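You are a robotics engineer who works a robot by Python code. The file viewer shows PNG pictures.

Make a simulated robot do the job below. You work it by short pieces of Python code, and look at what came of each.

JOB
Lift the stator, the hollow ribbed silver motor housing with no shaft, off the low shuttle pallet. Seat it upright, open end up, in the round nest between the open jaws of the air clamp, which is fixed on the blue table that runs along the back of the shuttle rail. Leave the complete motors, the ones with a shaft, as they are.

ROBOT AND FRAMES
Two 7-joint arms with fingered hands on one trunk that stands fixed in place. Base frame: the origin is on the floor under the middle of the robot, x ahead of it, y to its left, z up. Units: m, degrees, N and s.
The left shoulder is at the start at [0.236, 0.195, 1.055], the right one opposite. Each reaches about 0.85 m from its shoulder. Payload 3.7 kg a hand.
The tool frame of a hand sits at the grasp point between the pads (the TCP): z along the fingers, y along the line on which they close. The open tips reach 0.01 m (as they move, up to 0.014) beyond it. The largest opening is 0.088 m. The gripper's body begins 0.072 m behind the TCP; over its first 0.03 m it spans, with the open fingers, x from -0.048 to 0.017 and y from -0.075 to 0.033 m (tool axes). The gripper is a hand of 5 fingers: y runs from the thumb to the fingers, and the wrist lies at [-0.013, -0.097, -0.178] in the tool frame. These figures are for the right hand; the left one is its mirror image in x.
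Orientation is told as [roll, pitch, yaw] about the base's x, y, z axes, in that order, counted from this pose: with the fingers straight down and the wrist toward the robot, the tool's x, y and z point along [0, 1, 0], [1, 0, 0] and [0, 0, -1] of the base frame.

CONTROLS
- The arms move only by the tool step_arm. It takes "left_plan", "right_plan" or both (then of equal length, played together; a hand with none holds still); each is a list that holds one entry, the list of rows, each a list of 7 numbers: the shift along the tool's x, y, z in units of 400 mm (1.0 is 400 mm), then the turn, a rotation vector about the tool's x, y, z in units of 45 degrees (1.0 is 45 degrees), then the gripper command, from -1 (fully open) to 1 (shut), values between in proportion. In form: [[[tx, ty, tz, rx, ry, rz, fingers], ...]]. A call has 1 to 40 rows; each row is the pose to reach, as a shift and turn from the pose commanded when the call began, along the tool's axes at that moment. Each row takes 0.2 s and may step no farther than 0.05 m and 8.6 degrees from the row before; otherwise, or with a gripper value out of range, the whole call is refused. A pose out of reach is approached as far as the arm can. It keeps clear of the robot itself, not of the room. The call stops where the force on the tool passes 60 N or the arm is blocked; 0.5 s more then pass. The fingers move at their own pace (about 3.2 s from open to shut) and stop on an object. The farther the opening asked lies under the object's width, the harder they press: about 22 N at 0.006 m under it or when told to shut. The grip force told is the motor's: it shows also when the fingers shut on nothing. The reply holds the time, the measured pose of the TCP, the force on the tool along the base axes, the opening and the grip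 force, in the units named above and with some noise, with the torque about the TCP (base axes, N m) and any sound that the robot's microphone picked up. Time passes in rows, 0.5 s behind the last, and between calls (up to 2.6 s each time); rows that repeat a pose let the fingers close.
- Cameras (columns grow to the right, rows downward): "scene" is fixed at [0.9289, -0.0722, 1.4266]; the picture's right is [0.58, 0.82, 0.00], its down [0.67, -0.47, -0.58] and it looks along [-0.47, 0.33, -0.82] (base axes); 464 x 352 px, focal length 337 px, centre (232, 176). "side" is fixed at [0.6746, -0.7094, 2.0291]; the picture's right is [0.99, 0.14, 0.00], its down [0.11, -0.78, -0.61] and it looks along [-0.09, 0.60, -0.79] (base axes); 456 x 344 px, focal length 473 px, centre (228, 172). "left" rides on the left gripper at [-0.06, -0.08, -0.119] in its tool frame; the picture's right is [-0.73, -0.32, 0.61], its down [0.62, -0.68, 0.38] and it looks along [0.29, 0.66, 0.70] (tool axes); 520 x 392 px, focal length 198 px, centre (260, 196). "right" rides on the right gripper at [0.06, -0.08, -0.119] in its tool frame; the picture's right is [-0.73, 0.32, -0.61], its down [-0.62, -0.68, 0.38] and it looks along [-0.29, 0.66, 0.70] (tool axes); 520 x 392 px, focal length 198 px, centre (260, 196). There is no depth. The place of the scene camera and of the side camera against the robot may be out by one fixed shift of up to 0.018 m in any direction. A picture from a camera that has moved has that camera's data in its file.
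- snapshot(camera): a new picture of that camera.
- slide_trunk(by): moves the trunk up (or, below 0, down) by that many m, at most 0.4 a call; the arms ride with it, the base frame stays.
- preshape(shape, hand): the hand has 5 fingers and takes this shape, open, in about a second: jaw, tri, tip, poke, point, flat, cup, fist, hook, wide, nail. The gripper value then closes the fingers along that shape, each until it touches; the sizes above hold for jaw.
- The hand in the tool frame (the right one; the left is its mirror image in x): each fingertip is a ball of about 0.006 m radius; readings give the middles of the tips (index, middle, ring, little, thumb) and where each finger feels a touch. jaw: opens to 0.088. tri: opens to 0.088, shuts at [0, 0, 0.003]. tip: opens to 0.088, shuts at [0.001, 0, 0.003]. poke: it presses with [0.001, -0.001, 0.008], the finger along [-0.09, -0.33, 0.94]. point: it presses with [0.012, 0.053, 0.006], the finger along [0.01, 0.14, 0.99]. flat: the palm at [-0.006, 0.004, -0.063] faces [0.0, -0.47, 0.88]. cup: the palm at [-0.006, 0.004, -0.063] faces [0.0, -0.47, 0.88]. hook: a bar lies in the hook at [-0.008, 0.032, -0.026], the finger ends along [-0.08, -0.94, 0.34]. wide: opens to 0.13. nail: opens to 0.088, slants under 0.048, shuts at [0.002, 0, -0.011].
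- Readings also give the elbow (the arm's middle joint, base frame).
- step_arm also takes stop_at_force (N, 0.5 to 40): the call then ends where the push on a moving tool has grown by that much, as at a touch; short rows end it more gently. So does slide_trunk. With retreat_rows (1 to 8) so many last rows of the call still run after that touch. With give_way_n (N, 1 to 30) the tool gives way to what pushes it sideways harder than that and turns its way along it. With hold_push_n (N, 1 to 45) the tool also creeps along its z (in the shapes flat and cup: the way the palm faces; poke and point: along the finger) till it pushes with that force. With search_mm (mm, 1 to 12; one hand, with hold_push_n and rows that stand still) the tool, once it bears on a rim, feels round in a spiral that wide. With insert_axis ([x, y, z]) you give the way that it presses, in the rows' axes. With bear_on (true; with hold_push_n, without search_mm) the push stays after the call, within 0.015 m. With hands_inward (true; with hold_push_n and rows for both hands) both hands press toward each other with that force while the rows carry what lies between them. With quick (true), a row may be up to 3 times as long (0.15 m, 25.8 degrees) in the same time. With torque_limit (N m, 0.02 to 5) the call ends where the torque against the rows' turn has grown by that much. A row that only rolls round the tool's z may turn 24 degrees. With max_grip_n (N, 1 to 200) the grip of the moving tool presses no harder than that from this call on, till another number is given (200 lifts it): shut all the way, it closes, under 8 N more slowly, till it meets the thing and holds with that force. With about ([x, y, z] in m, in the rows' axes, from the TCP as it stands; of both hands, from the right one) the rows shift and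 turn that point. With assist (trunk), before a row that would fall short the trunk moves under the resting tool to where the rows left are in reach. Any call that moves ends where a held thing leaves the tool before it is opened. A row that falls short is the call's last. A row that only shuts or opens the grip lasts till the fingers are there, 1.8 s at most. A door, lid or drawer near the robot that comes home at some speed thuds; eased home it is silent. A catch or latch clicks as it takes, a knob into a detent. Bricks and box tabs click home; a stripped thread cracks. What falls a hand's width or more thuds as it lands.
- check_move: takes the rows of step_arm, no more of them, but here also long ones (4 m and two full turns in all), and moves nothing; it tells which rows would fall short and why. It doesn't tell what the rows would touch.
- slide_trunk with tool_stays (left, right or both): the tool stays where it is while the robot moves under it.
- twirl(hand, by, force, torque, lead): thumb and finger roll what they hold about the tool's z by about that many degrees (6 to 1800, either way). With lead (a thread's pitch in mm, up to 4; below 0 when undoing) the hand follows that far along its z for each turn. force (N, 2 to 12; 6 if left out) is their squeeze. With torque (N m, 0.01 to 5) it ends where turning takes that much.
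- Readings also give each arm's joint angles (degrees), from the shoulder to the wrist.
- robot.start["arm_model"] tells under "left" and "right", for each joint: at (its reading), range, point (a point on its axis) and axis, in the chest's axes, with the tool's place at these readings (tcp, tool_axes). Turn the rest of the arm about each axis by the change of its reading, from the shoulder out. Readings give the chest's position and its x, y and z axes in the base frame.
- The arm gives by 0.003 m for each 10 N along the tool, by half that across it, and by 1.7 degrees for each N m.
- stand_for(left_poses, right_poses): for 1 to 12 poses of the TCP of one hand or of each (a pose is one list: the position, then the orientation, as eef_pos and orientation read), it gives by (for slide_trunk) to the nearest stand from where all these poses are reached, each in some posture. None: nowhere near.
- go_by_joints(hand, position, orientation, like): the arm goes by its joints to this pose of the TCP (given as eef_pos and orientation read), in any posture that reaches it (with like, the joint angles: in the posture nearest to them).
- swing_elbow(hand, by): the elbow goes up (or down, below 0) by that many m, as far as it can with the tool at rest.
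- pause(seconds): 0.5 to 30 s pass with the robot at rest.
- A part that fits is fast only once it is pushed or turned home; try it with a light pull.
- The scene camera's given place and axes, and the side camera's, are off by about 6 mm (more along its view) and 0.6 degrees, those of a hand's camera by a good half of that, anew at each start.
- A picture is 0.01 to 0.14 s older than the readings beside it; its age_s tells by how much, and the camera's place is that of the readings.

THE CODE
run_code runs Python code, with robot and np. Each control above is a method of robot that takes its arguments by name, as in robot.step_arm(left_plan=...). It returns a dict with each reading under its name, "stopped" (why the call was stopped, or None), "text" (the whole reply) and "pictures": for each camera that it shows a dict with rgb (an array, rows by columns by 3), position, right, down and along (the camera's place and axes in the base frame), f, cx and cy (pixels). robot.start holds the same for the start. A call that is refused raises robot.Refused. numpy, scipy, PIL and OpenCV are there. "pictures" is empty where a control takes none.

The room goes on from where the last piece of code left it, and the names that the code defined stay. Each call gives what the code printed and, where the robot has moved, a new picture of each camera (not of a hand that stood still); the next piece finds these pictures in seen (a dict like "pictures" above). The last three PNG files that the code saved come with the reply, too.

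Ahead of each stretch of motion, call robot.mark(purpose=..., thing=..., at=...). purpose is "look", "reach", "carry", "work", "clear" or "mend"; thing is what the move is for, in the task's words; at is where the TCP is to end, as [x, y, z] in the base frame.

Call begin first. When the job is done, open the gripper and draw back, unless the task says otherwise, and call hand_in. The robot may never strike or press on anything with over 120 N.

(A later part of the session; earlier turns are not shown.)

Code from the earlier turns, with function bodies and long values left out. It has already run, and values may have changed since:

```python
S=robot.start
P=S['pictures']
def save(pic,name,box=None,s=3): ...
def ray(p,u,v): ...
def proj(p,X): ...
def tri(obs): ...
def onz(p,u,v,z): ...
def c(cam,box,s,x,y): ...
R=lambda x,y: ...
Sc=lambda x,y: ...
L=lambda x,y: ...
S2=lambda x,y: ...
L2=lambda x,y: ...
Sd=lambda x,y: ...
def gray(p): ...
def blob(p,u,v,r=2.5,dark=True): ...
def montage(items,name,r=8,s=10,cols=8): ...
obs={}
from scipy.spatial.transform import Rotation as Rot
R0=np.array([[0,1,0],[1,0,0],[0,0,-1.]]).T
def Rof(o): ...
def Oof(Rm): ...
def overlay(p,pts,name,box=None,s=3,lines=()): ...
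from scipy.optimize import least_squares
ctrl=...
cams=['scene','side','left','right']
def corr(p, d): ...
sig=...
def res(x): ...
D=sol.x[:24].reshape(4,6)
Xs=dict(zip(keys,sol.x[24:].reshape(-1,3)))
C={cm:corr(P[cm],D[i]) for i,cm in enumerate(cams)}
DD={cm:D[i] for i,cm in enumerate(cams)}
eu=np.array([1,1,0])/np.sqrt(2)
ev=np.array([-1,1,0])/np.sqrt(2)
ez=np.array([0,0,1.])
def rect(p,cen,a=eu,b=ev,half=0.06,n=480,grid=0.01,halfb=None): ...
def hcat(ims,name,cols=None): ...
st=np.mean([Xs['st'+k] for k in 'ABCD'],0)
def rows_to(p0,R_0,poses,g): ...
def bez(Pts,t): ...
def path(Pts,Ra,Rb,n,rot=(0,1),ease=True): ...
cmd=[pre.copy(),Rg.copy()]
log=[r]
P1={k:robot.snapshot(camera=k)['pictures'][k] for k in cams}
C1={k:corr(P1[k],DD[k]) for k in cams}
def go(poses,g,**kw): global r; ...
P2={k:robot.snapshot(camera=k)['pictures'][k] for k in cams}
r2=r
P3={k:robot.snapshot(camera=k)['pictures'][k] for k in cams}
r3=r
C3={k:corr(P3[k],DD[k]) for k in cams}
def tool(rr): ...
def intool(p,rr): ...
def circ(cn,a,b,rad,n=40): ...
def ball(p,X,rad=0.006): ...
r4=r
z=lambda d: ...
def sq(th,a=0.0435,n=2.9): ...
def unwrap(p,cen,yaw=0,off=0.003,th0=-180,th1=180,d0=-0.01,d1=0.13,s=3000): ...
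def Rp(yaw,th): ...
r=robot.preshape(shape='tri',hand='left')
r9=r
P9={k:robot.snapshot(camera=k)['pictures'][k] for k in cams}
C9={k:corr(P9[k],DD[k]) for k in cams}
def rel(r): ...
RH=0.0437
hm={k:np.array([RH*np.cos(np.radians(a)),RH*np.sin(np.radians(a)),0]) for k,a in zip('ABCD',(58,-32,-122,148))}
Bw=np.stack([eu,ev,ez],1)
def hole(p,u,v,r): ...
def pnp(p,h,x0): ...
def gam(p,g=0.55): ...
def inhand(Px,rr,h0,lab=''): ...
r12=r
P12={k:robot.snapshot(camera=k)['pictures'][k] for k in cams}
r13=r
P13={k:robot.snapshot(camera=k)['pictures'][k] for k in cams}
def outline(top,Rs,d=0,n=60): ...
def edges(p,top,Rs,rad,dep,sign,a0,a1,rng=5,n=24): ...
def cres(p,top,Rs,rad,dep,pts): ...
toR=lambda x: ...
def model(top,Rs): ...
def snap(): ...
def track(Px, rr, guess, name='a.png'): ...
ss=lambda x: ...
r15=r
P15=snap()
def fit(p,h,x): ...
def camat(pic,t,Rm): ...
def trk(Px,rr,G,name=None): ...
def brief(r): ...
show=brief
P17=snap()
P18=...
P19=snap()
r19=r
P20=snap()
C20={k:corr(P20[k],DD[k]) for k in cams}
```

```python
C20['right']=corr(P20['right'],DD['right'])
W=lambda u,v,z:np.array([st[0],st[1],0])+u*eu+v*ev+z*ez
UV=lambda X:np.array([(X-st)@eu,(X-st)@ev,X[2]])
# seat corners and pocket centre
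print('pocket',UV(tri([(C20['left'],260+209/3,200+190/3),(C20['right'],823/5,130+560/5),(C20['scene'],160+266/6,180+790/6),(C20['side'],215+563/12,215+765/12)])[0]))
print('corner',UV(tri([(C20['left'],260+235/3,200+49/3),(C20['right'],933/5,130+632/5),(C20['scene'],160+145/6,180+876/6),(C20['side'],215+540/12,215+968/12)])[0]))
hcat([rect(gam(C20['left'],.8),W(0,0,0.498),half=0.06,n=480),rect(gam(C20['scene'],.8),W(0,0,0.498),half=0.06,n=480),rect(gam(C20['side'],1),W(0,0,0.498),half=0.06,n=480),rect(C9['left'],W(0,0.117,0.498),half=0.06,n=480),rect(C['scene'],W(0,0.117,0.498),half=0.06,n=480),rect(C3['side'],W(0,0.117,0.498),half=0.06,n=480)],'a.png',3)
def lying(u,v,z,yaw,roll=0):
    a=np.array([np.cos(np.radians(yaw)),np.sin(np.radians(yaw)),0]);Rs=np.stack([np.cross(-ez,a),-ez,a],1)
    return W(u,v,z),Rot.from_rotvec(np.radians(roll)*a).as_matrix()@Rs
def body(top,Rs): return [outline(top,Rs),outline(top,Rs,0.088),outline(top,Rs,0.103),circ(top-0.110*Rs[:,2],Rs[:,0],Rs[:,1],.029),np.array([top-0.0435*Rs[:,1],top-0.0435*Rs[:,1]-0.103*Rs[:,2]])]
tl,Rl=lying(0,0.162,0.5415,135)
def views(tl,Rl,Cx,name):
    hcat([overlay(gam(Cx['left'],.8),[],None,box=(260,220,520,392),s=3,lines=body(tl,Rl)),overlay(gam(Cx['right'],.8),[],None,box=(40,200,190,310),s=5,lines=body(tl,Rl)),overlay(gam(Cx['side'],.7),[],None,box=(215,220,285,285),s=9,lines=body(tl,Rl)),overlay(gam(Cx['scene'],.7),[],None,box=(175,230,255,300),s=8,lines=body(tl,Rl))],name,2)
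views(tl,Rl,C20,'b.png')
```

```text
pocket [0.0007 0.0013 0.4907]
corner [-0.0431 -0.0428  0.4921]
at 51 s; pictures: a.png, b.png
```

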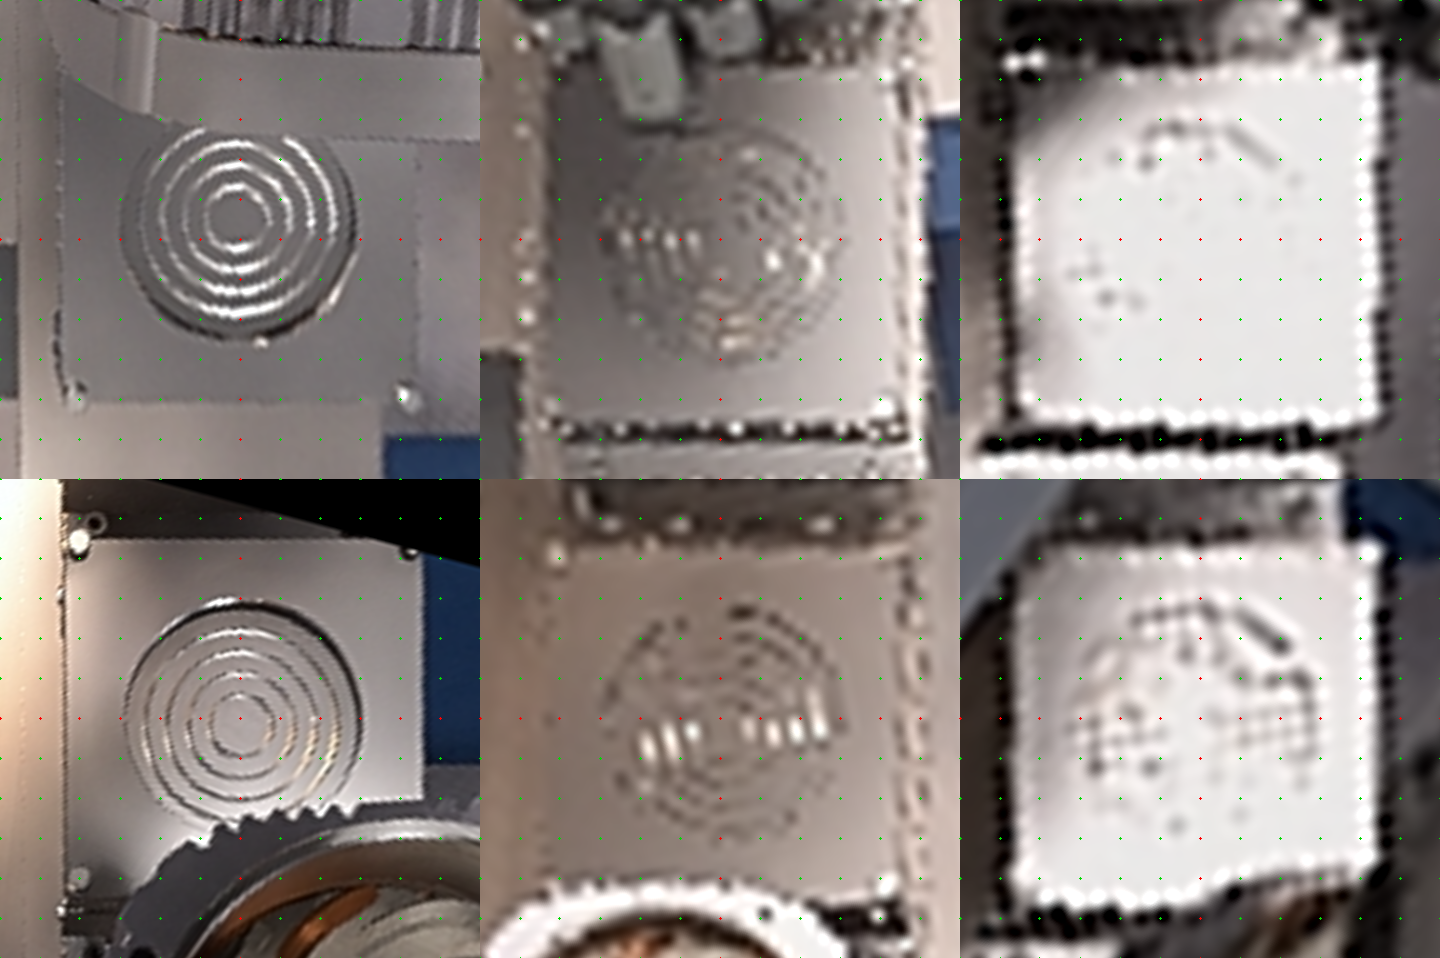

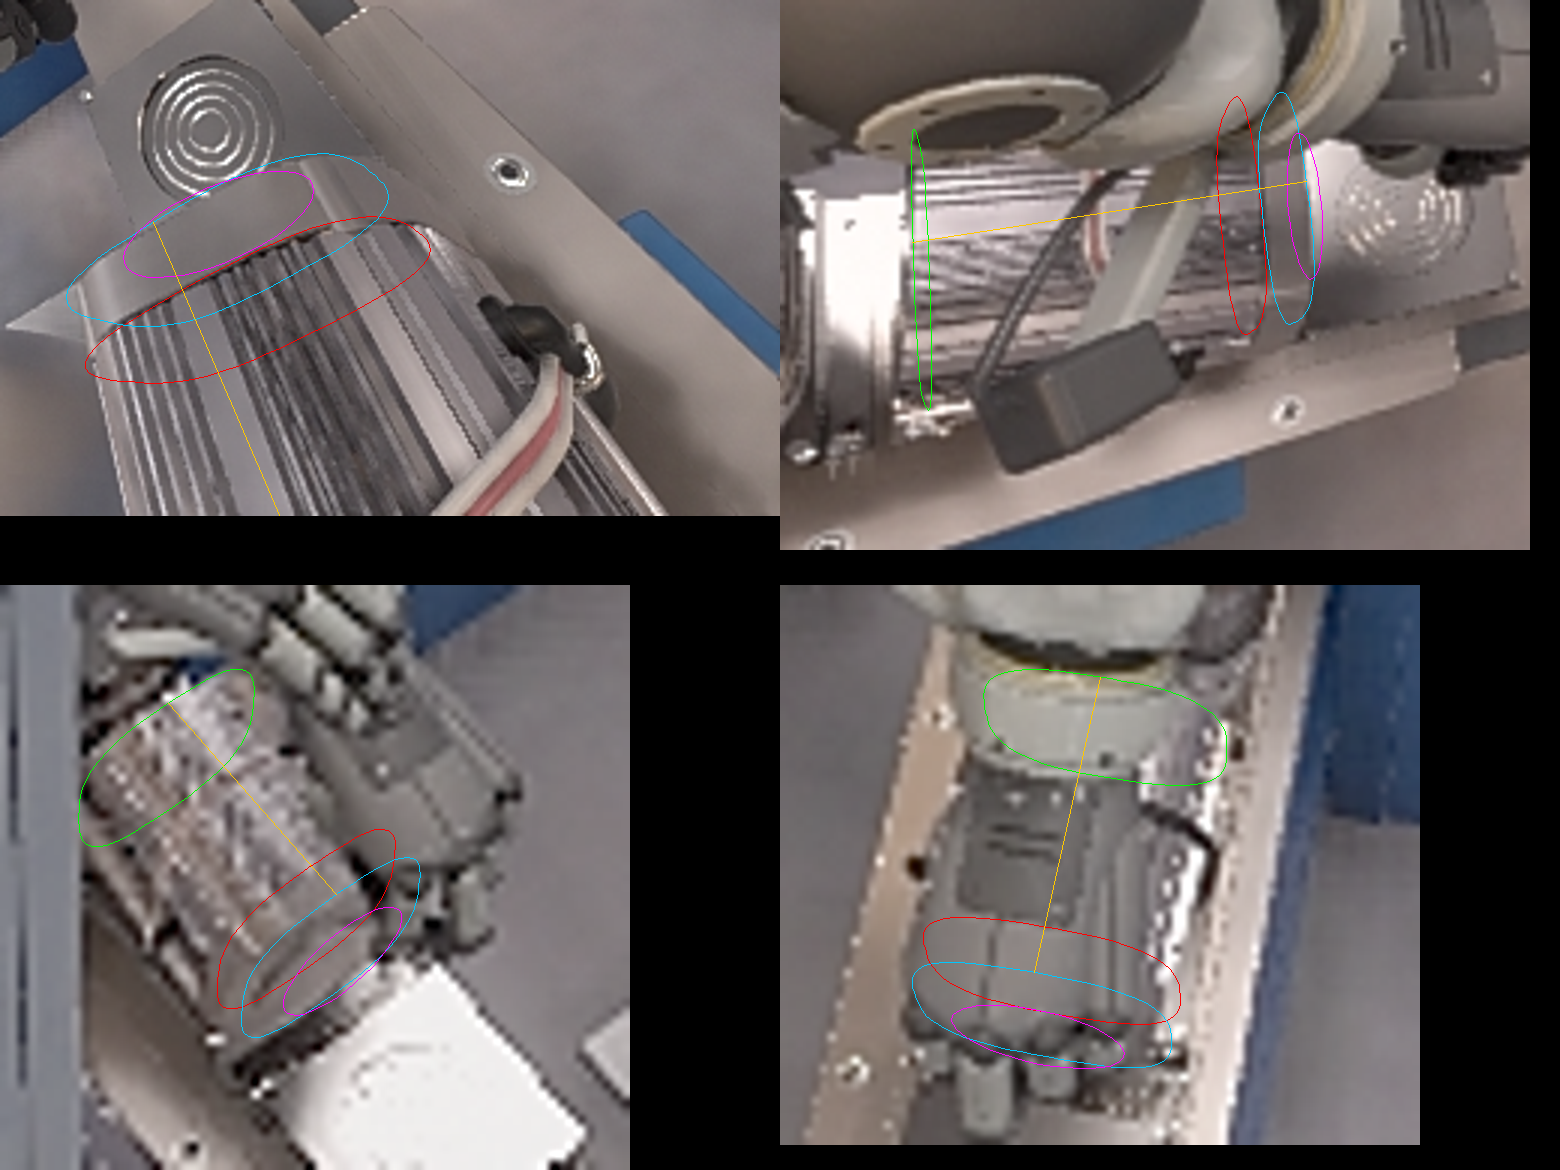

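```python
LV={'1':(P1,log[0]),'2':(P2,r2),'3':(P3,r3),'9':(P9,r9),'12':(P12,r12),'13':(P13,r13),'15':(P15,r15),'20':(P20,r19)}
def avgcam(Px,rr):
    a=Px['left'];b=camat(a,*tool(rr));q=dict(a)
    for k in('position','right','down','along'): q[k]=(a[k]+b[k])/2
    return q
LC={k:avgcam(*v) for k,v in LV.items()};LC['0']=avgcam(P,S);LC['12']=P12['left'];LC['20']=P20['left']
c1=corr(LC['1'],DD['left']);c9=corr(LC['9'],DD['left']);c20=corr(LC['20'],DD['left'])
new={'s1':Xs['s1'],
'f1':onz(c1,220+999/5,150+105/5,0.012),'f2':onz(c1,220+1093/5,150+171/5,0.012),'f3':onz(c1,220+1203/5,150+99/5,0.012),
'e1':tri([(c1,220+423/5,150+99/5),(C['right'],125+1170/12,190+705/12)])[0],
'k1':tri([(c1,220+839/5,150+702/5),(c9,170+841/4,130+564/4),(C1['right'],690/5,130+683/5)])[0],
'pc2':W(0,0.117,0.491),'pc1':W(0.0007,0.0013,0.491),'pin':tri([(c1,220+958/5,150+797/5),(c9,170+905/4,130+625/4)])[0],
'g1':tri([(c1,220+659/5,150+229/5),(C['right'],125+840/12,190+943/12)])[0]}
for k,X in new.items(): print(k,UV(X))
items=[]
for k,X in new.items():
    for vk in LV:
        p=corr(LC[vk],DD['left']);u,v=proj(p,X);items.append((k+' '+vk,p,u,v))
montage(items,'a.png',r=10,s=7,cols=8)
hcat([overlay(P9['left'],[],None,box=(330,270,460,392),s=7),overlay(P1['left'],[],None,box=(310,260,450,392),s=6)],'b.png')
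```

```text
s1 [-0.0723  0.0524  0.4653]
f1 [-0.2999 -0.2282  0.012 ]
f2 [-0.3005 -0.1615  0.012 ]
f3 [-0.3662 -0.1622  0.012 ]
e1 [-0.0442 -0.155   0.472 ]
k1 [-0.038   0.0581  0.4954]
pc2 [0.    0.117 0.491]
pc1 [0.0007 0.0013 0.491 ]
pin [-0.0426  0.0771  0.4975]
g1 [-0.075  -0.0801  0.4363]
at 51 s; pictures: a.png, b.png
```

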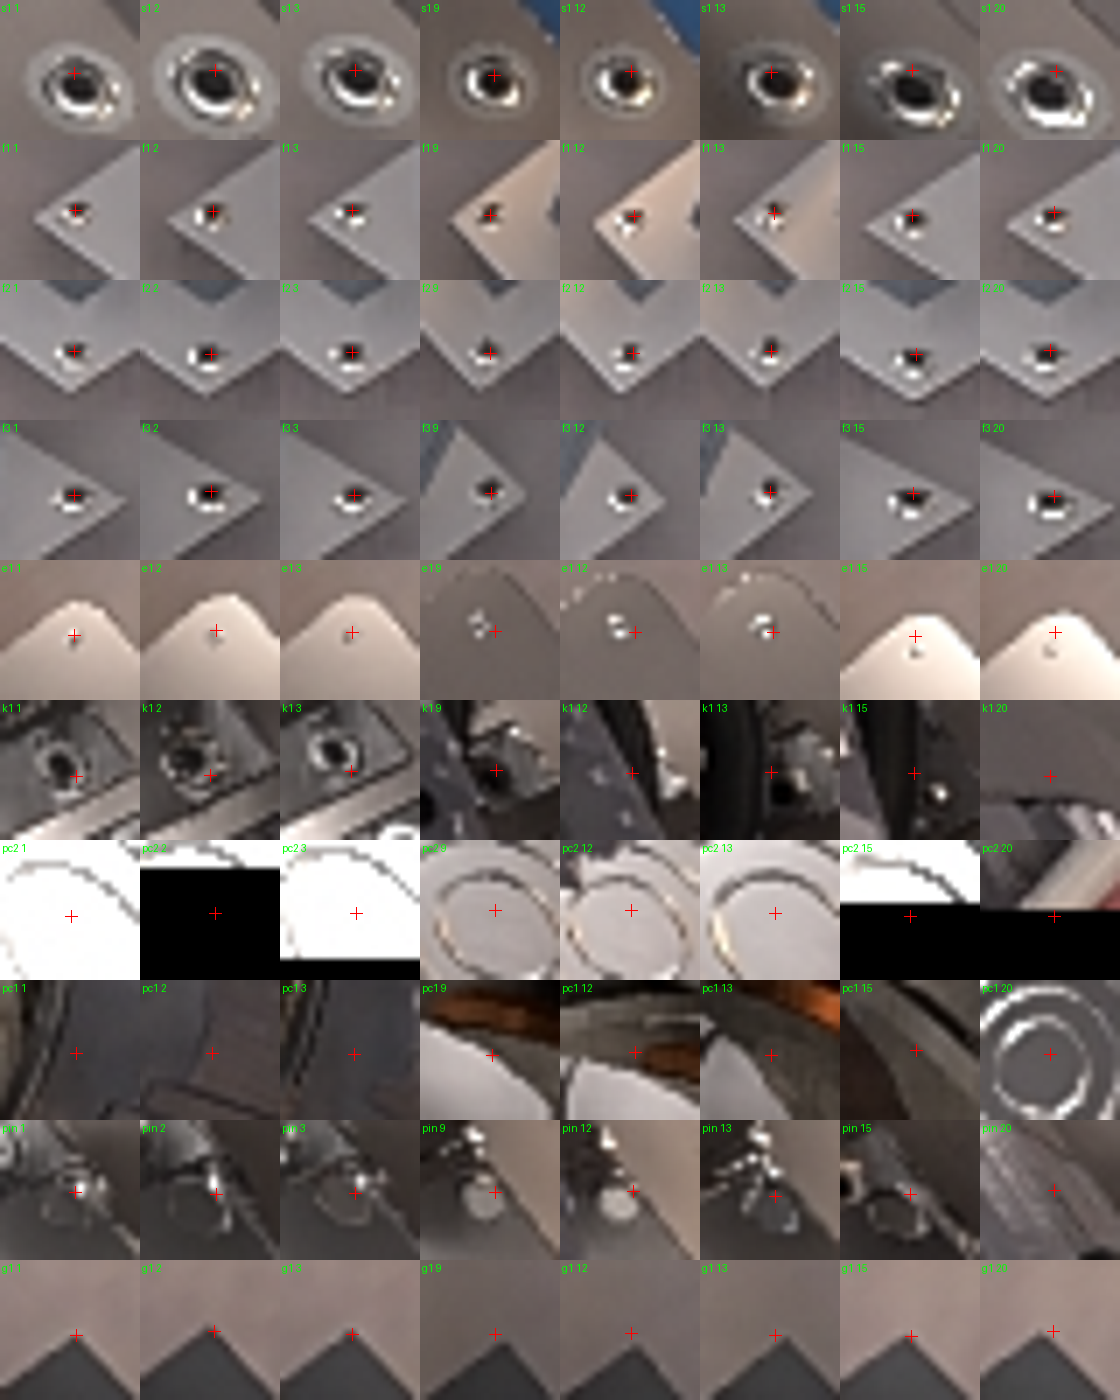

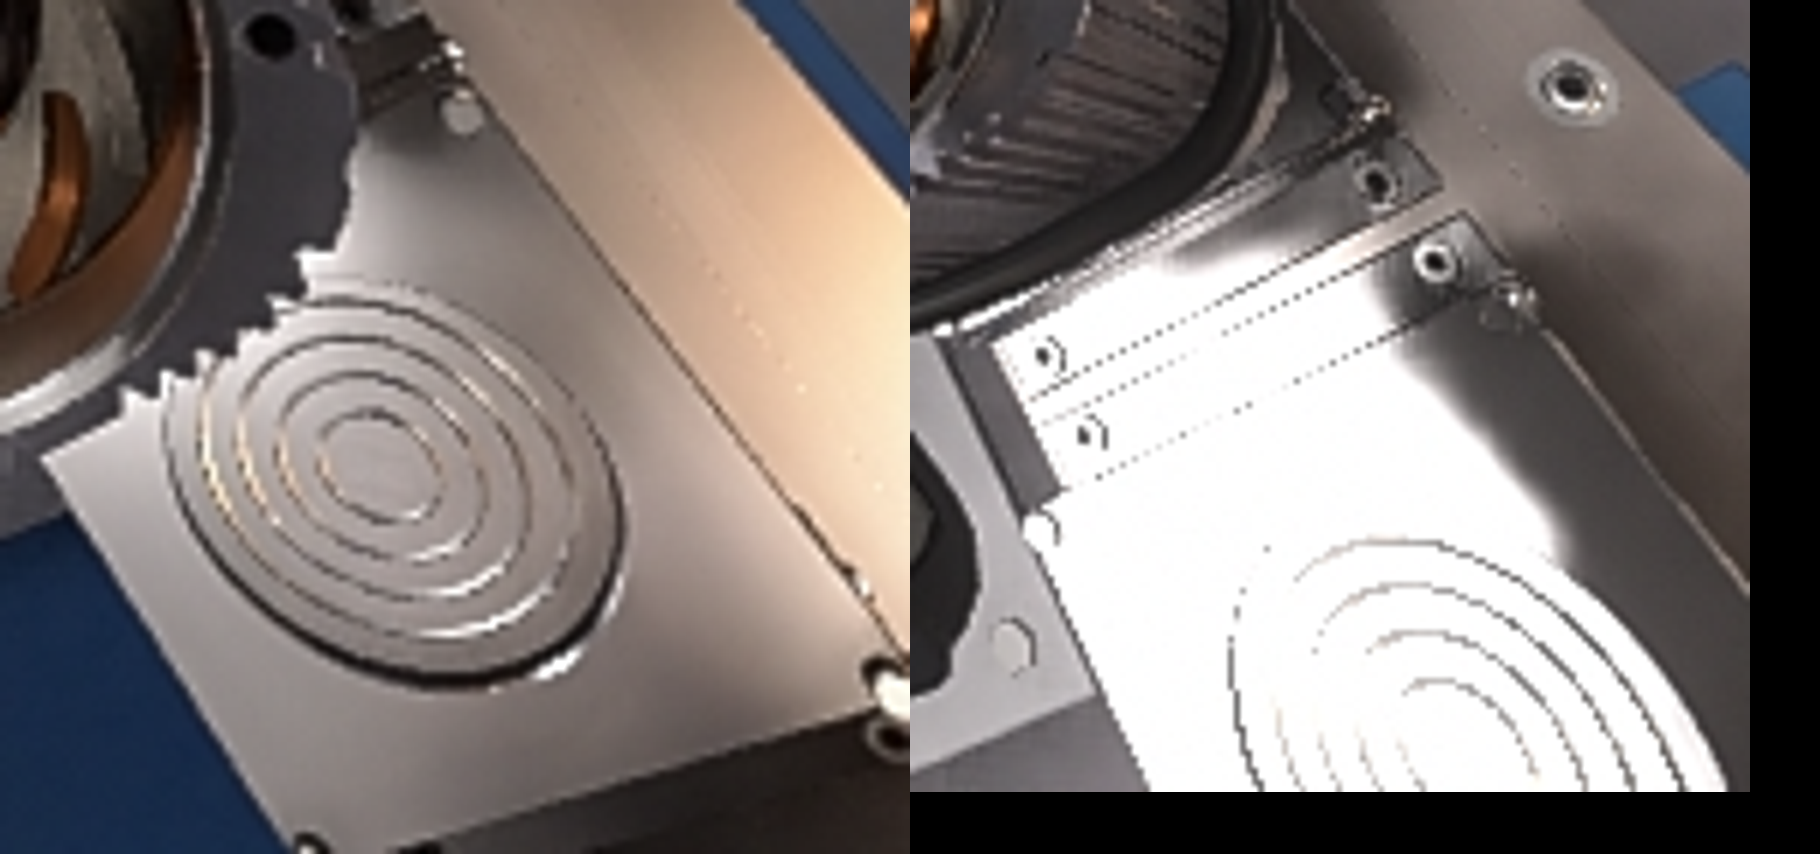

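```python
man={'s1':[(79,87),(215,84),(356,81),(492,82),(625,82),(774,84),(917,91),(1046,92)],
'f1':[(76,211),(212,213),(353,211),(490,214),(631,219),(773,215),(913,218),(1053,213)],
'f2':[(75,351),(209,355),(352,353),(488,354),(630,354),(770,350),(913,356),(1048,353)],
'f3':[(75,495),(210,492),(354,495),(490,491),(626,495),(770,490),(912,497),(1053,498)],
'e1':[(74,637),(212,635),(350,636),(482,626),(622,627),(766,625),(915,653),(1049,652)],
'pc2':[None,None,None,(494,924),(628,925),(775,932),None,None],'pc1':[None]*7+[(1041,1066)],
'pin':[(62,1210),(202,1218),(342,1208),(481,1200),(617,1204),(772,1212),(894,1214),None],
'g1':[(76,1337),(212,1328),(352,1334),(501,1342),(635,1345),(782,1336),(912,1334),(1044,1332)]}
O={k:{('L0' if cm=='left' else cm):uv for cm,uv in o.items()} for k,o in obs.items()}
for ri,k in enumerate(new):
    if k not in man: continue
    for ci,vk in enumerate(LV):
        m=man[k][ci]
        if m is None: continue
        _,p,u,v=items[ri*8+ci]
        O.setdefault(k,{})['L'+vk]=(int(u)-10+(m[0]-140*ci)/7,int(v)-10+(m[1]-140*ri)/7)
for k in('f1','f2','f3'):
    u=proj(C['right'],new[k]);cand=np.array([(604,971),(559,994),(567,1047)])/3;i=np.argmin(np.linalg.norm(cand-u,axis=1))
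    if np.linalg.norm(cand[i]-u)<4: O[k]['right']=tuple(cand[i])
O['e1']['right']=(125+1170/12,190+705/12);O['g1']['right']=(125+840/12,190+943/12)
O['pc1'].update(scene=(160+266/6,180+790/6),side=(215+563/12,215+765/12));O['pc2']['scene']=(160+375/7,180+627/7)
O['stC']['L1']=hole(P1['left'],220+320/5,150+232/5,3);O['stD']['L1']=hole(P1['left'],220+560/5,150+458/5,4)
base={'scene':P['scene'],'side':P['side'],'right':P['right'],**{'L'+k:v for k,v in LC.items()}}
lk=[k for k in base if k[0]=='L'];keys2=list(O)
X0=np.array([Xs[k] if k in Xs else new[k] for k in keys2])
Tcam=camat(P['left'],np.zeros(3),np.eye(3))
h4={k:(190+x/3,140+y/3) for k,(x,y) in {'A':(190,484),'C':(217,119),'D':(381,252)}.items()}
Rm4=tool(r4)[1]
def res2(x):
    D=x[:24].reshape(4,6);E=x[24:24+6*len(lk)].reshape(-1,6);s4=x[24+6*len(lk):28+6*len(lk)];X=x[28+6*len(lk):].reshape(-1,3)
    Cc={cm:corr(base[cm],D[cams.index(cm)]) for cm in('scene','side','right')}
    for i,k in enumerate(lk): Cc[k]=corr(base[k],D[2]+E[i])
    r=[]
    for i,k in enumerate(keys2):
        for cm,uv in O[k].items(): r+=list((proj(Cc[cm],X[i])-uv)/(0.7 if k[0]=='n' else 0.35))
    for cm,Xc,u,v,s in ctrl: r+=list((proj(Cc[cm],Xc)-(u,v))/s)
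    for i,cm in enumerate(cams): r+=list(D[i]/sig[cm])
    r+=list((E/([.0007]*3+[np.radians(.1)]*3)).ravel())
    Tc=corr(Tcam,D[2]);Xd=dict(zip(keys2,X));sc=(np.linalg.norm(Xd['stA']-Xd['stC'])+np.linalg.norm(Xd['stB']-Xd['stD']))/4/RH
    for k in h4: r+=list((proj(Tc,s4[:3]+Rm4.T@Bw@Rot.from_rotvec([0,0,s4[3]]).as_matrix()@hm[k]*sc)-h4[k])/0.4)
    r+=[(s4[1]-0.0005)/0.0007,(s4[2]+0.0105)/0.0007]
    return np.array(r)
sol=least_squares(res2,np.r_[D.ravel(),np.zeros(6*len(lk)),.002,0,-.011,.06,X0.ravel()],loss='soft_l1',x_scale=0.01,max_nfev=25)
D2=sol.x[:24].reshape(4,6);X2=dict(zip(keys2,sol.x[28+6*len(lk):].reshape(-1,3)))
sd=np.sqrt(np.diag(np.linalg.inv(sol.jac.T@sol.jac)))
print(np.sqrt(np.mean(sol.fun**2)),'cam in tool',corr(Tcam,D2[2])['position'],np.degrees(D2[2,3:]),sd[12:18],sol.x[24+6*len(lk):28+6*len(lk)])
for i,k in enumerate(keys2): print(k,UV(X2[k]),sd[28+6*len(lk)+3*i:31+6*len(lk)+3*i])
print((np.linalg.norm(X2['stA']-X2['stC'])+np.linalg.norm(X2['stB']-X2['stD']))/4)
```

```text
0.5113131440392072 cam in tool [-0.0569 -0.0751 -0.1179] [-0.2245  0.0198  0.1348] [0.001  0.0009 0.0009 0.0023 0.0022 0.0018] [ 0.0013  0.     -0.0103  0.0565]
p1 [0.3228 0.0607 0.6305] [0.0014 0.0014 0.0015]
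p2 [0.4792 0.0601 0.6302] [0.0017 0.0017 0.0017]
p3 [ 0.4783 -0.0961  0.6308] [0.0022 0.0017 0.0019]
p4 [ 0.322  -0.0946  0.6312] [0.0019 0.0015 0.0017]
b1 [0.2808 0.104  0.0162] [0.0028 0.0029 0.0069]
b2 [ 0.2804 -0.1401  0.0186] [0.0031 0.002  0.0047]
s1 [-0.0716  0.0513  0.4656] [0.0012 0.001  0.0013]
s2 [-0.0732  0.1887  0.4629] [0.0012 0.0011 0.0017]
t1 [0.1557 0.4217 0.6342] [0.0012 0.0013 0.0015]
t2 [0.3668 0.4223 0.6336] [0.0015 0.0018 0.0018]
t3 [0.3645 0.4501 0.6427] [0.0015 0.0018 0.0018]
stA [0.0233 0.0357 0.5999] [0.0012 0.001  0.0014]
stB [ 0.0376 -0.0241  0.6002] [0.0012 0.0011 0.0014]
stC [-0.0227 -0.0379  0.6008] [0.0012 0.001  0.0012]
stD [-0.0367  0.0219  0.6   ] [0.0011 0.0009 0.0012]
m1 [-0.0359  0.2698  0.6124] [0.0011 0.0011 0.0014]
m2 [0.0371 0.2695 0.6125] [0.0012 0.0011 0.0014]
m3 [0.0369 0.1973 0.613 ] [0.001  0.001  0.0012]
m4 [-0.0359  0.1974  0.6126] [0.001  0.0009 0.0012]
mshaft [0.0008 0.2321 0.6463] [0.0011 0.0011 0.0013]
nc [0.2789 0.4976 0.654 ] [0.0018 0.0022 0.0027]
n1 [0.2425 0.5382 0.6523] [0.0017 0.0022 0.0028]
n2 [0.3141 0.538  0.655 ] [0.0018 0.0025 0.0028]
n3 [0.313  0.457  0.6535] [0.0018 0.0022 0.0026]
n4 [0.2424 0.4552 0.6535] [0.0017 0.002  0.0025]
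f1 [-0.2989 -0.2288  0.0168] [0.002  0.0041 0.0077]
f2 [-0.2989 -0.1627  0.0178] [0.002  0.0034 0.0071]
f3 [-0.3657 -0.1642  0.0144] [0.0021 0.0038 0.0069]
e1 [-0.0438 -0.1614  0.4663] [0.0016 0.0014 0.0023]
pc2 [0.0009 0.1165 0.49  ] [0.0014 0.0018 0.0032]
pc1 [ 0.0007 -0.0003  0.4914] [0.0014 0.0011 0.0017]
pin [-0.0406  0.0753  0.4981] [0.0012 0.001  0.0013]
g1 [-0.0752 -0.0779  0.445 ] [0.0012 0.0012 0.0019]
0.04354904254302872
at 51 s; pictures: none, as the robot has not moved
```

```python
DD={cm:D2[i] for i,cm in enumerate(cams)}
RH=0.04355;hm={k:np.array([RH*np.cos(np.radians(a)),RH*np.sin(np.radians(a)),0]) for k,a in zip('ABCD',(58,-32,-122,148))}
AM=S['arm_model']['left'];cp=np.array(r19['chest position']);cA=np.array(r19['chest axes']).T
def fk(q):
    Rr=np.eye(3);t=np.zeros(3);pts=[]
    for i in range(7):
        p=np.array(AM['point'][i]);a=np.array(AM['axis'][i]);a/=np.linalg.norm(a);pts.append(cp+cA@(Rr@p+t))
        Q=Rot.from_rotvec(a*np.radians(q[i]-AM['at'][i])).as_matrix();t=t+Rr@(p-Q@p);Rr=Rr@Q
    return cp+cA@(Rr@np.array(AM['tcp'])+t),cA@Rr@np.array(AM['tool_axes']).T,pts
lo,hi=np.array(AM['range']).T
def ik(p,Rm,q0):
    def f(q):
        a,b,_=fk(q);return np.r_[(a-p)*1000,Rot.from_matrix(b@Rm.T).as_rotvec(degrees=True)*3,0.01*(q-q0),0.6*((2*q-lo-hi)/(hi-lo))**5]
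    s=least_squares(f,np.clip(q0,lo+1,hi-1),bounds=(lo,hi));return s.x,np.linalg.norm(s.fun[:6])
print(fk(np.array(r19['left_joint angles']))[0],r19['left_eef_pos'])
def Rrev(om,pitch): return Rot.from_euler('z',om,degrees=True).as_matrix()@Rot.from_euler('y',pitch,degrees=True).as_matrix()@R0
seq=[(W(-.003,.115,.605),Rp(-135,0)),(W(-.003,.115,.557),Rp(-135,0)),(W(-.01,.117,.557),Rp(-45,0)),(W(-.01,.117,.61),Rp(-45,0)),(W(-.08,.1,.63),Rrev(-100,45)),(W(-.08,.117,.57),Rrev(-135,102)),(W(-.034,.117,.57),Rrev(-135,102)),(W(0,.117,.62),Rrev(-135,74)),(W(.15,.12,.66),Rrev(-125,74)),(W(.27,.27,.79),Rrev(-80,74)),(W(.279,.42,.78),Rrev(-45,74)),(W(.279,.53,.73),Rrev(-45,12))]
q=np.array(r19['left_joint angles'])
for p,Rm in seq:
    q,e=ik(p,Rm,q);pts=fk(q)[2];print(q.round(0),round(e,1),'elbow',pts[3].round(3),'wrist',pts[5].round(3))
print(robot.check_move(left_plan=rows_to(cmd[0],cmd[1],seq,0))['text'])
```

```text
[0.677  0.0176 0.62  ] [0.6767, 0.0161, 0.6196]
[ 74.  25. -50.  80.  78. -94. -97.] 0.0 elbow [0.43  0.313 0.812] wrist [0.686 0.143 0.783]
[  75.   23.  -54.   71.   78.  -87. -103.] 0.0 elbow [0.433 0.303 0.809] wrist [0.686 0.143 0.735]
[ 36.   7. -13. 103.  26. -66. -33.] 0.0 elbow [0.243 0.232 0.724] wrist [0.543 0.157 0.735]
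[ 37.   9. -14. 112.  26. -74. -28.] 0.0 elbow [0.252 0.241 0.726] wrist [0.543 0.157 0.788]
[  70.    9.  -60.   97.   26. -110.  -38.] 0.0 elbow [0.415 0.224 0.776] wrist [ 0.567 -0.04   0.824]
[  66.   -1.  -94.   69.  -22. -113.  -53.] 0.0 elbow [0.38  0.161 0.758] wrist [ 0.425 -0.116  0.628]
[  62.    3.  -83.   71.  -31. -107.  -60.] 0.0 elbow [0.369 0.186 0.75 ] wrist [ 0.457 -0.083  0.628]
[  62.   14.  -64.   99.  -10. -107.  -78.] 0.0 elbow [0.372 0.249 0.756] wrist [ 0.516 -0.024  0.762]
[  71.   20.  -51.   90.   -1. -103.  -84.] 0.0 elbow [0.42  0.285 0.793] wrist [0.641 0.07  0.802]
[ 102.   45.  -70.   85.   44. -115.  -48.] 0.0 elbow [0.468 0.41  0.949] wrist [0.73  0.246 0.932]
[ 109.   61.  -84.   80.   66. -110.  -27.] 0.0 elbow [0.411 0.473 0.995] wrist [0.703 0.405 0.922]
[ 114.   97. -101.   85.  121.  -54.  -73.] 0.0 elbow [0.22  0.529 1.055] wrist [0.483 0.626 0.924]
left hand would fall short: row 5 (row 5: the arm would meet the other arm; short by 0.009 m and 9.0 degrees; another posture of the arm reaches the last pose; with assist the robot looks for a place from which the rows are in reach)
left fingertips at the last pose, as now bent (base frame): [[0.51, 0.571, 0.724], [0.524, 0.58, 0.724], [0.533, 0.589, 0.778], [0.54, 0.595, 0.784], [0.518, 0.574, 0.727]]
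at 51 s; pictures: scene, side
```

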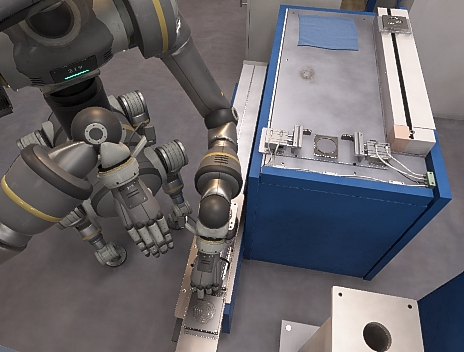

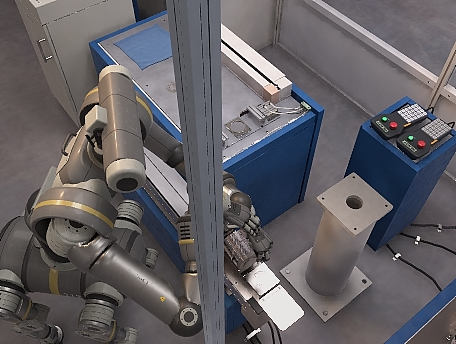

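```python
Rt=Rp(-135,0);gt=W(-0.002,0.113,0.557)
robot.mark(purpose='mend',thing='stator',at=[float(a) for a in gt])
r=robot.preshape(shape='wide',hand='left');show(r)
hov=gt+0.045*ez
pp=path([cmd[0],W(0,0.10,0.635),hov],cmd[1],Rt,17,rot=(0,1),ease=False)
chk=robot.check_move(left_plan=rows_to(cmd[0],cmd[1],pp,-0.85))['text'];print(chk);assert chk.startswith('every row')
go(pp,-0.85)
def cams_now():
    Px=snap();Cx={k:corr(Px[k],DD[k]) for k in cams};Cx['left']=corr(avgcam(Px,r),DD['left']);return Px,Cx
P21,C21=cams_now();r21=r
tl,Rl=lying(-0.002,0.162,0.5375,135)
hcat([overlay(gam(C21['left'],.8),[],None,box=(200,130,460,392),s=3,lines=body(tl,Rl)),overlay(gam(C21['right'],.8),[],None,box=(0,170,190,330),s=4,lines=body(tl,Rl))],'a.png')
```

```text
{'clock': 52.2, 'stopped': None, 'left_eef_pos': [0.6766, 0.0161, 0.6192], 'left_orientation': [0.0, -9.5, -45.7], 'left_wrist_force': [0.3, 0.7, 0.3], 'left_mean force': None, 'left_moment': [0.01, 0.0, -0.02], 'left_gripper_force': 0.1, 'left_elbow': [0.3502, 0.2967, 0.7596]} []
every row is in reach
left fingertips at the last pose, as now bent (base frame): [[0.558, 0.04, 0.609], [0.569, 0.028, 0.61], [0.582, 0.021, 0.611], [0.597, 0.012, 0.627], [0.661, 0.133, 0.611]]
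{'clock': 56.1, 'stopped': None, 'left_eef_pos': [0.6115, 0.0841, 0.6008], 'left_orientation': [0.1, -0.2, -134.9], 'left_wrist_force': [-0.2, 0.4, -0.4], 'left_mean force': None, 'left_moment': [0.0, -0.02, 0.02], 'left_gripper_force': 0.1, 'left_elbow': [0.4462, 0.3245, 0.8283]} []
at 56 s; pictures: scene, left, side, a.png
```

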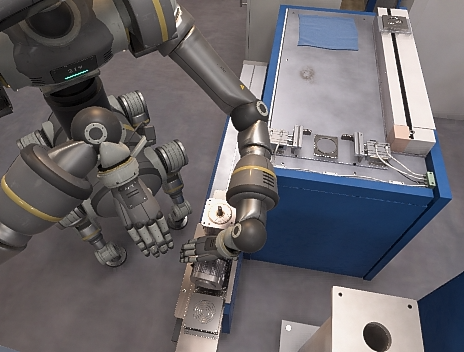

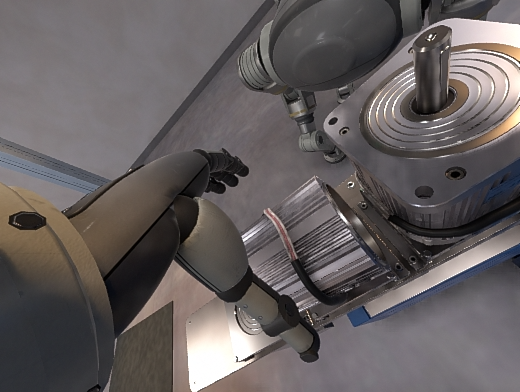

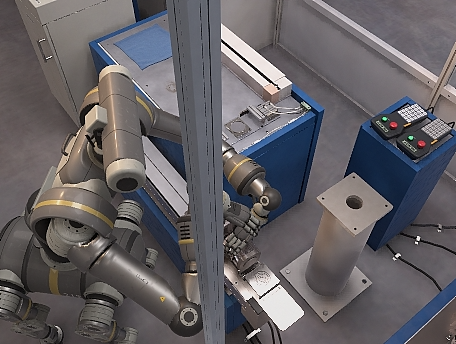

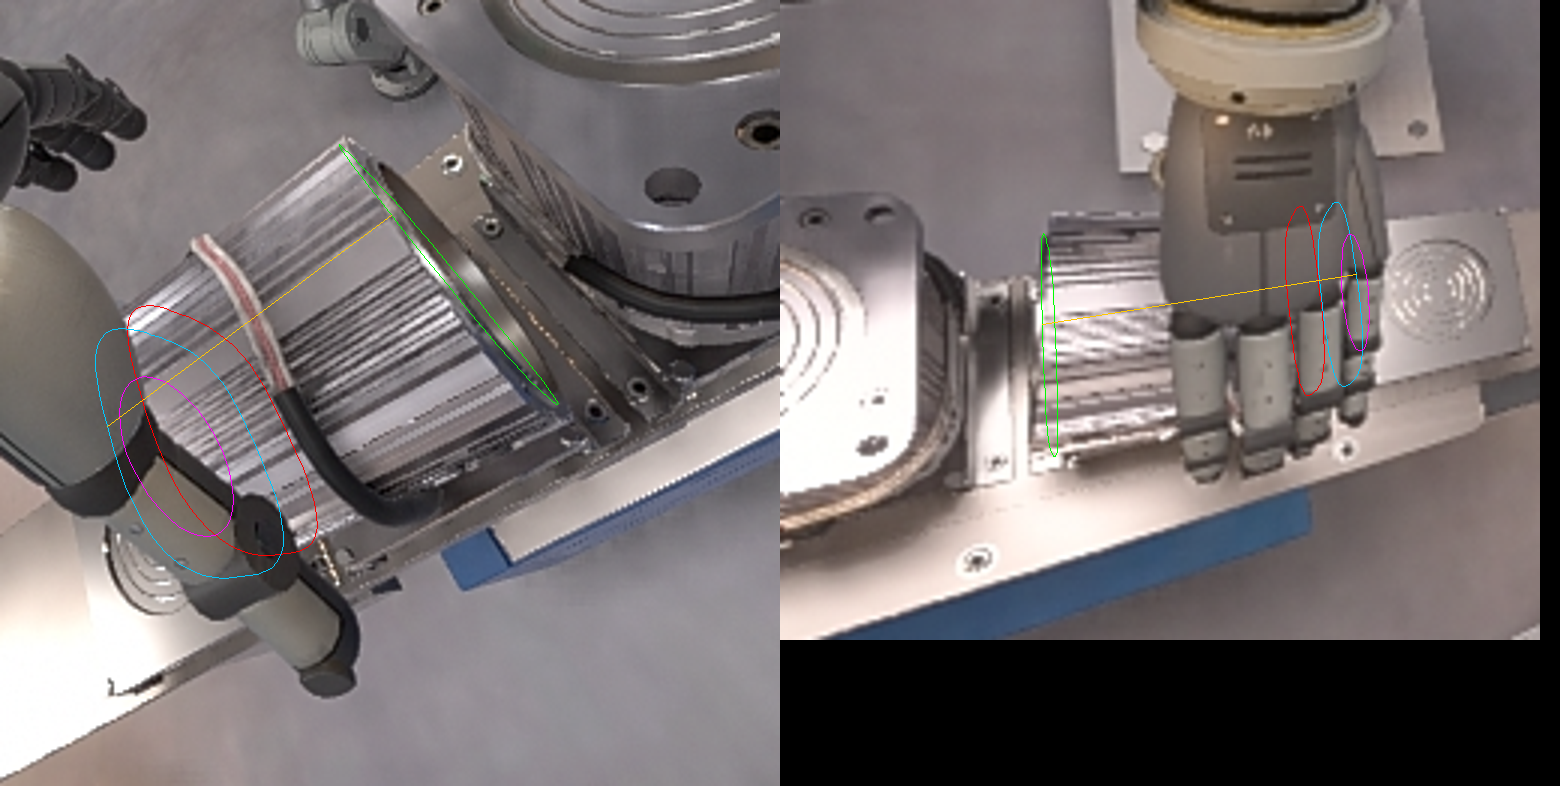

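```python
gt=W(-0.001,0.113,0.5575)
robot.mark(purpose='mend',thing='stator',at=[float(a) for a in gt])
go(path([cmd[0],gt],Rt,Rt,4,ease=False),[-0.85,-0.85,-0.75,-0.65],stop_at_force=4)
if r['stopped']: cmd[0]=tool(r)[0]+0.001*ez
go([(cmd[0],Rt)]*2,1);print(r['left_fingertips'],r.get('left_touch'))
P22,C22=cams_now();r22=r
hcat([overlay(gam(C22['left'],.8),[],None,box=(200,130,460,392),s=3,lines=body(tl,Rl)),overlay(gam(C22['right'],.8),[],None,box=(0,170,190,330),s=4,lines=body(tl,Rl))],'a.png')
hcat([overlay(gam(C22['scene'],.8),[],None,box=(160,180,290,320),s=6),overlay(gam(C22['right'],.8),[],None,box=(0,60,200,330),s=3)],'b.png')
```

```text
{'clock': 59.1, 'stopped': None, 'left_eef_pos': [0.6129, 0.0849, 0.556], 'left_orientation': [0.1, -0.1, -134.9], 'left_wrist_force': [-0.7, -0.7, 0.8], 'left_mean force': None, 'left_moment': [0.02, 0.01, -0.01], 'left_gripper_force': 0.1, 'left_elbow': [0.4413, 0.306, 0.8156]} []
{'clock': 60.6, 'stopped': None, 'left_eef_pos': [0.6134, 0.0847, 0.5572], 'left_orientation': [0.2, -0.2, -134.9], 'left_wrist_force': [-0.5, -2.3, 3.4], 'left_mean force': [-0.12, -1.19, 1.58], 'left_moment': [-0.02, 0.03, 0.02], 'left_gripper_force': 21.8, 'left_elbow': [0.4413, 0.306, 0.8156]} []
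[[-0.0051, 0.0465, 0.0028], [0.0092, 0.0466, 0.0034], [0.0239, 0.0551, -0.0032], [0.0353, 0.0433, -0.0132], [0.0023, -0.0483, 0.0009]] [[-0.0052, 0.0398, -0.0113], [0.0085, 0.0433, 0.0029], [0.0212, 0.051, -0.0016], [0.0358, 0.04, -0.0109], [0.0015, -0.0453, -0.0016]]
at 61 s; pictures: scene, left, side, a.png, b.png
```

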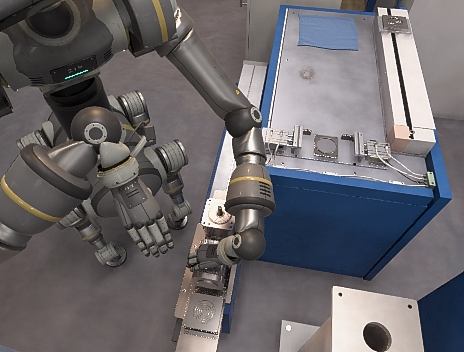

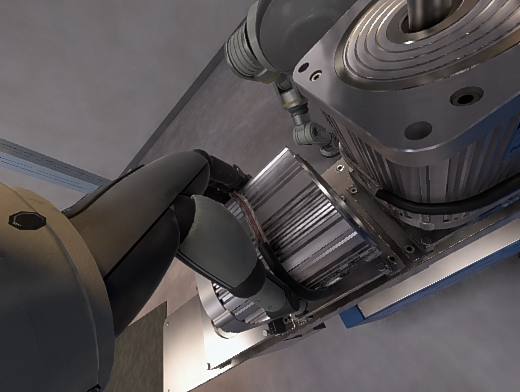

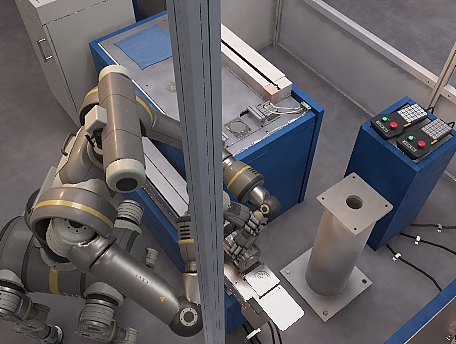

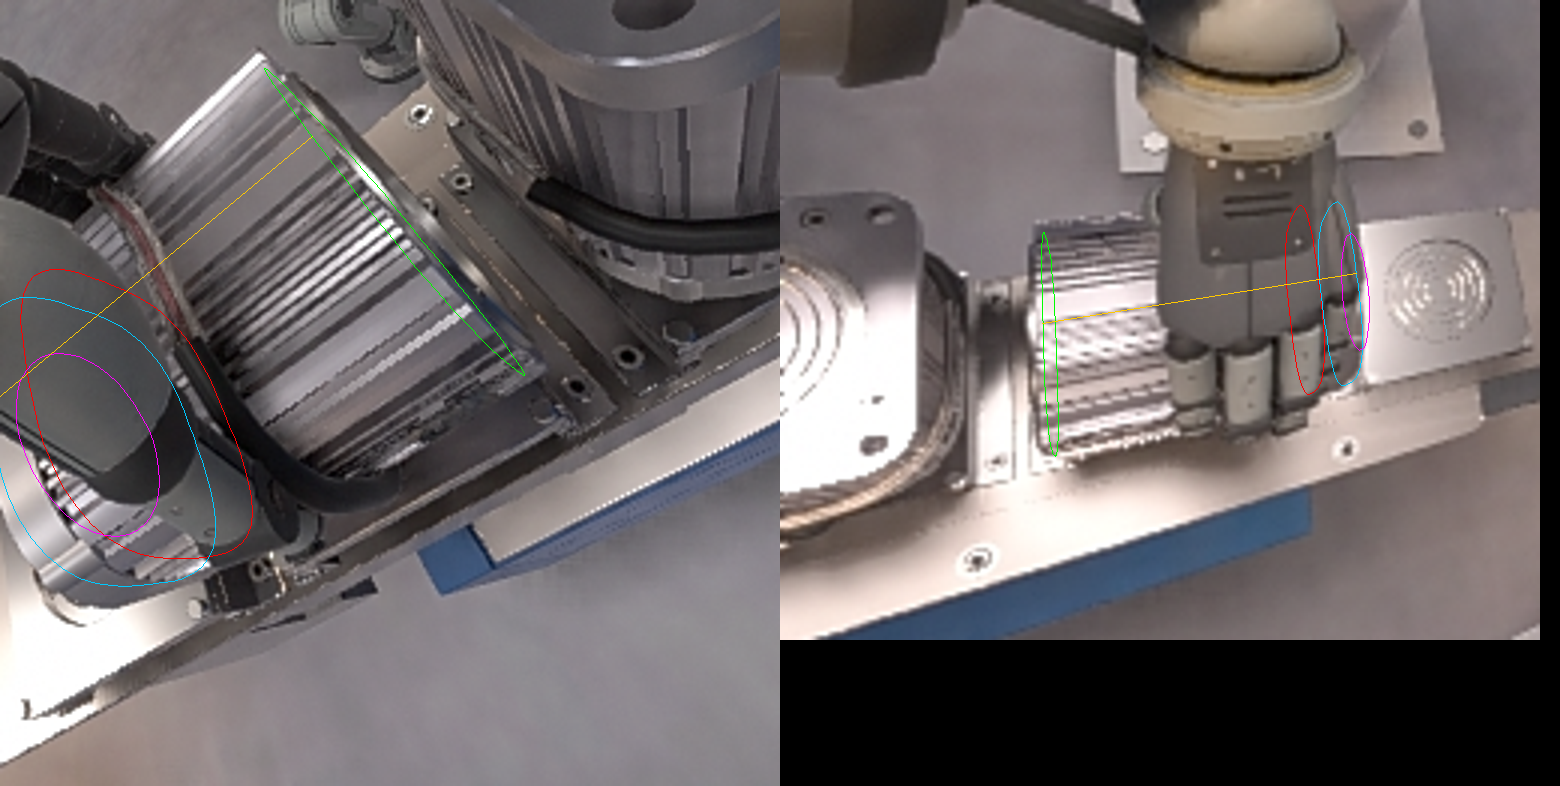

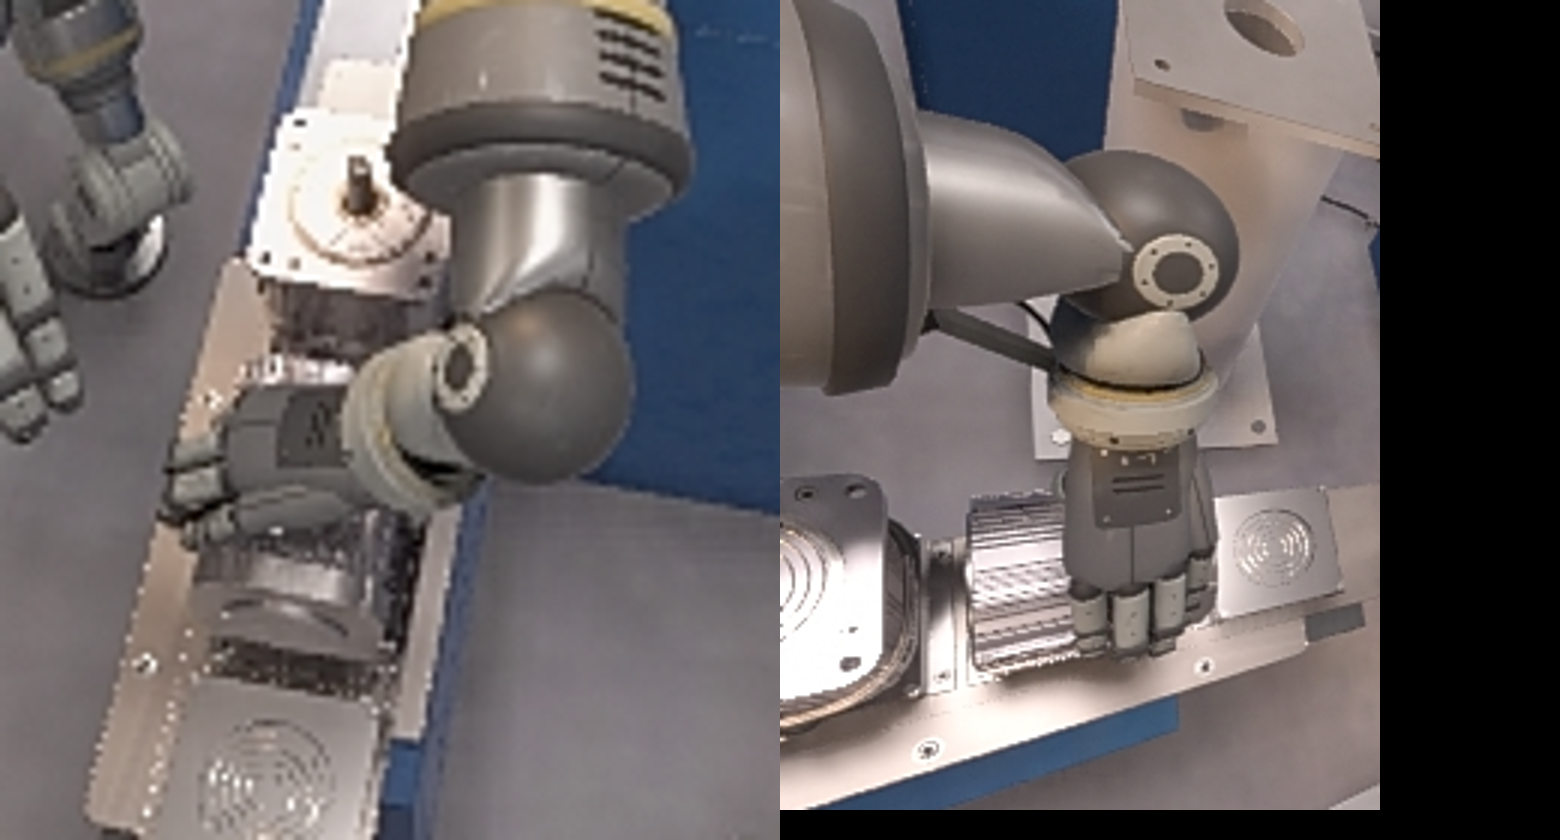

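```python
ge=W(-0.015,0.1165,0.5605);Re=Rp(-43,0)
n=17;poses=[]
for i in range(1,n+1):
    f=ss(i/n);p=gt+(ge-gt)*ss((i/n-0.4)/0.6);p[2]=gt[2]+0.003*ss(i/3);p=p+0.002*ev*np.sin(np.pi*i/n)
    poses.append((p,Rp(-135+92*f,0)))
chk=robot.check_move(left_plan=rows_to(cmd[0],cmd[1],poses,1))['text'];print(chk);assert chk.startswith('every row')
robot.mark(purpose='mend',thing='stator',at=[float(a) for a in ge])
go(poses,1);print(r['left_fingertips'],r.get('left_touch'))
P23,C23=cams_now();r23=r
tl,Rl=lying(-0.064,0.1165,0.538,225)
hcat([overlay(gam(C23['left'],.8),[],None,box=(200,130,460,392),s=3,lines=body(tl,Rl)),overlay(gam(C23['right'],.8),[],None,box=(0,170,190,330),s=4,lines=body(tl,Rl))],'a.png')
hcat([overlay(gam(C23['scene'],.8),[],None,box=(160,200,270,320),s=6,lines=body(tl,Rl)),overlay(gam(C23['side'],.7),[],None,box=(205,215,285,295),s=9,lines=body(tl,Rl))],'b.png')
```

```text
every row is in reach
left fingertips at the last pose, as now bent (base frame): [[0.631, 0.041, 0.556], [0.641, 0.051, 0.556], [0.657, 0.057, 0.562], [0.656, 0.074, 0.572], [0.567, 0.111, 0.557]]
{'clock': 64.4, 'stopped': None, 'left_eef_pos': [0.602, 0.078, 0.5593], 'left_orientation': [0.4, -0.1, -43.2], 'left_wrist_force': [6.9, 2.1, 0.9], 'left_mean force': None, 'left_moment': [0.07, 0.06, -0.3], 'left_gripper_force': 22.2, 'left_elbow': [0.2958, 0.3417, 0.7634]} []
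[[-0.0051, 0.0465, 0.0028], [0.0086, 0.0484, 0.0035], [0.0239, 0.0551, -0.0032], [0.036, 0.0447, -0.0136], [0.0048, -0.0478, 0.0011]] [[-0.0052, 0.0427, 0.0021], [0.009, 0.0449, 0.0031], [0.0217, 0.0517, -0.0005], [0.0378, 0.0427, -0.0125], [0.0041, -0.0437, -0.0011]]
at 64 s; pictures: scene, left, side, a.png, b.png
```

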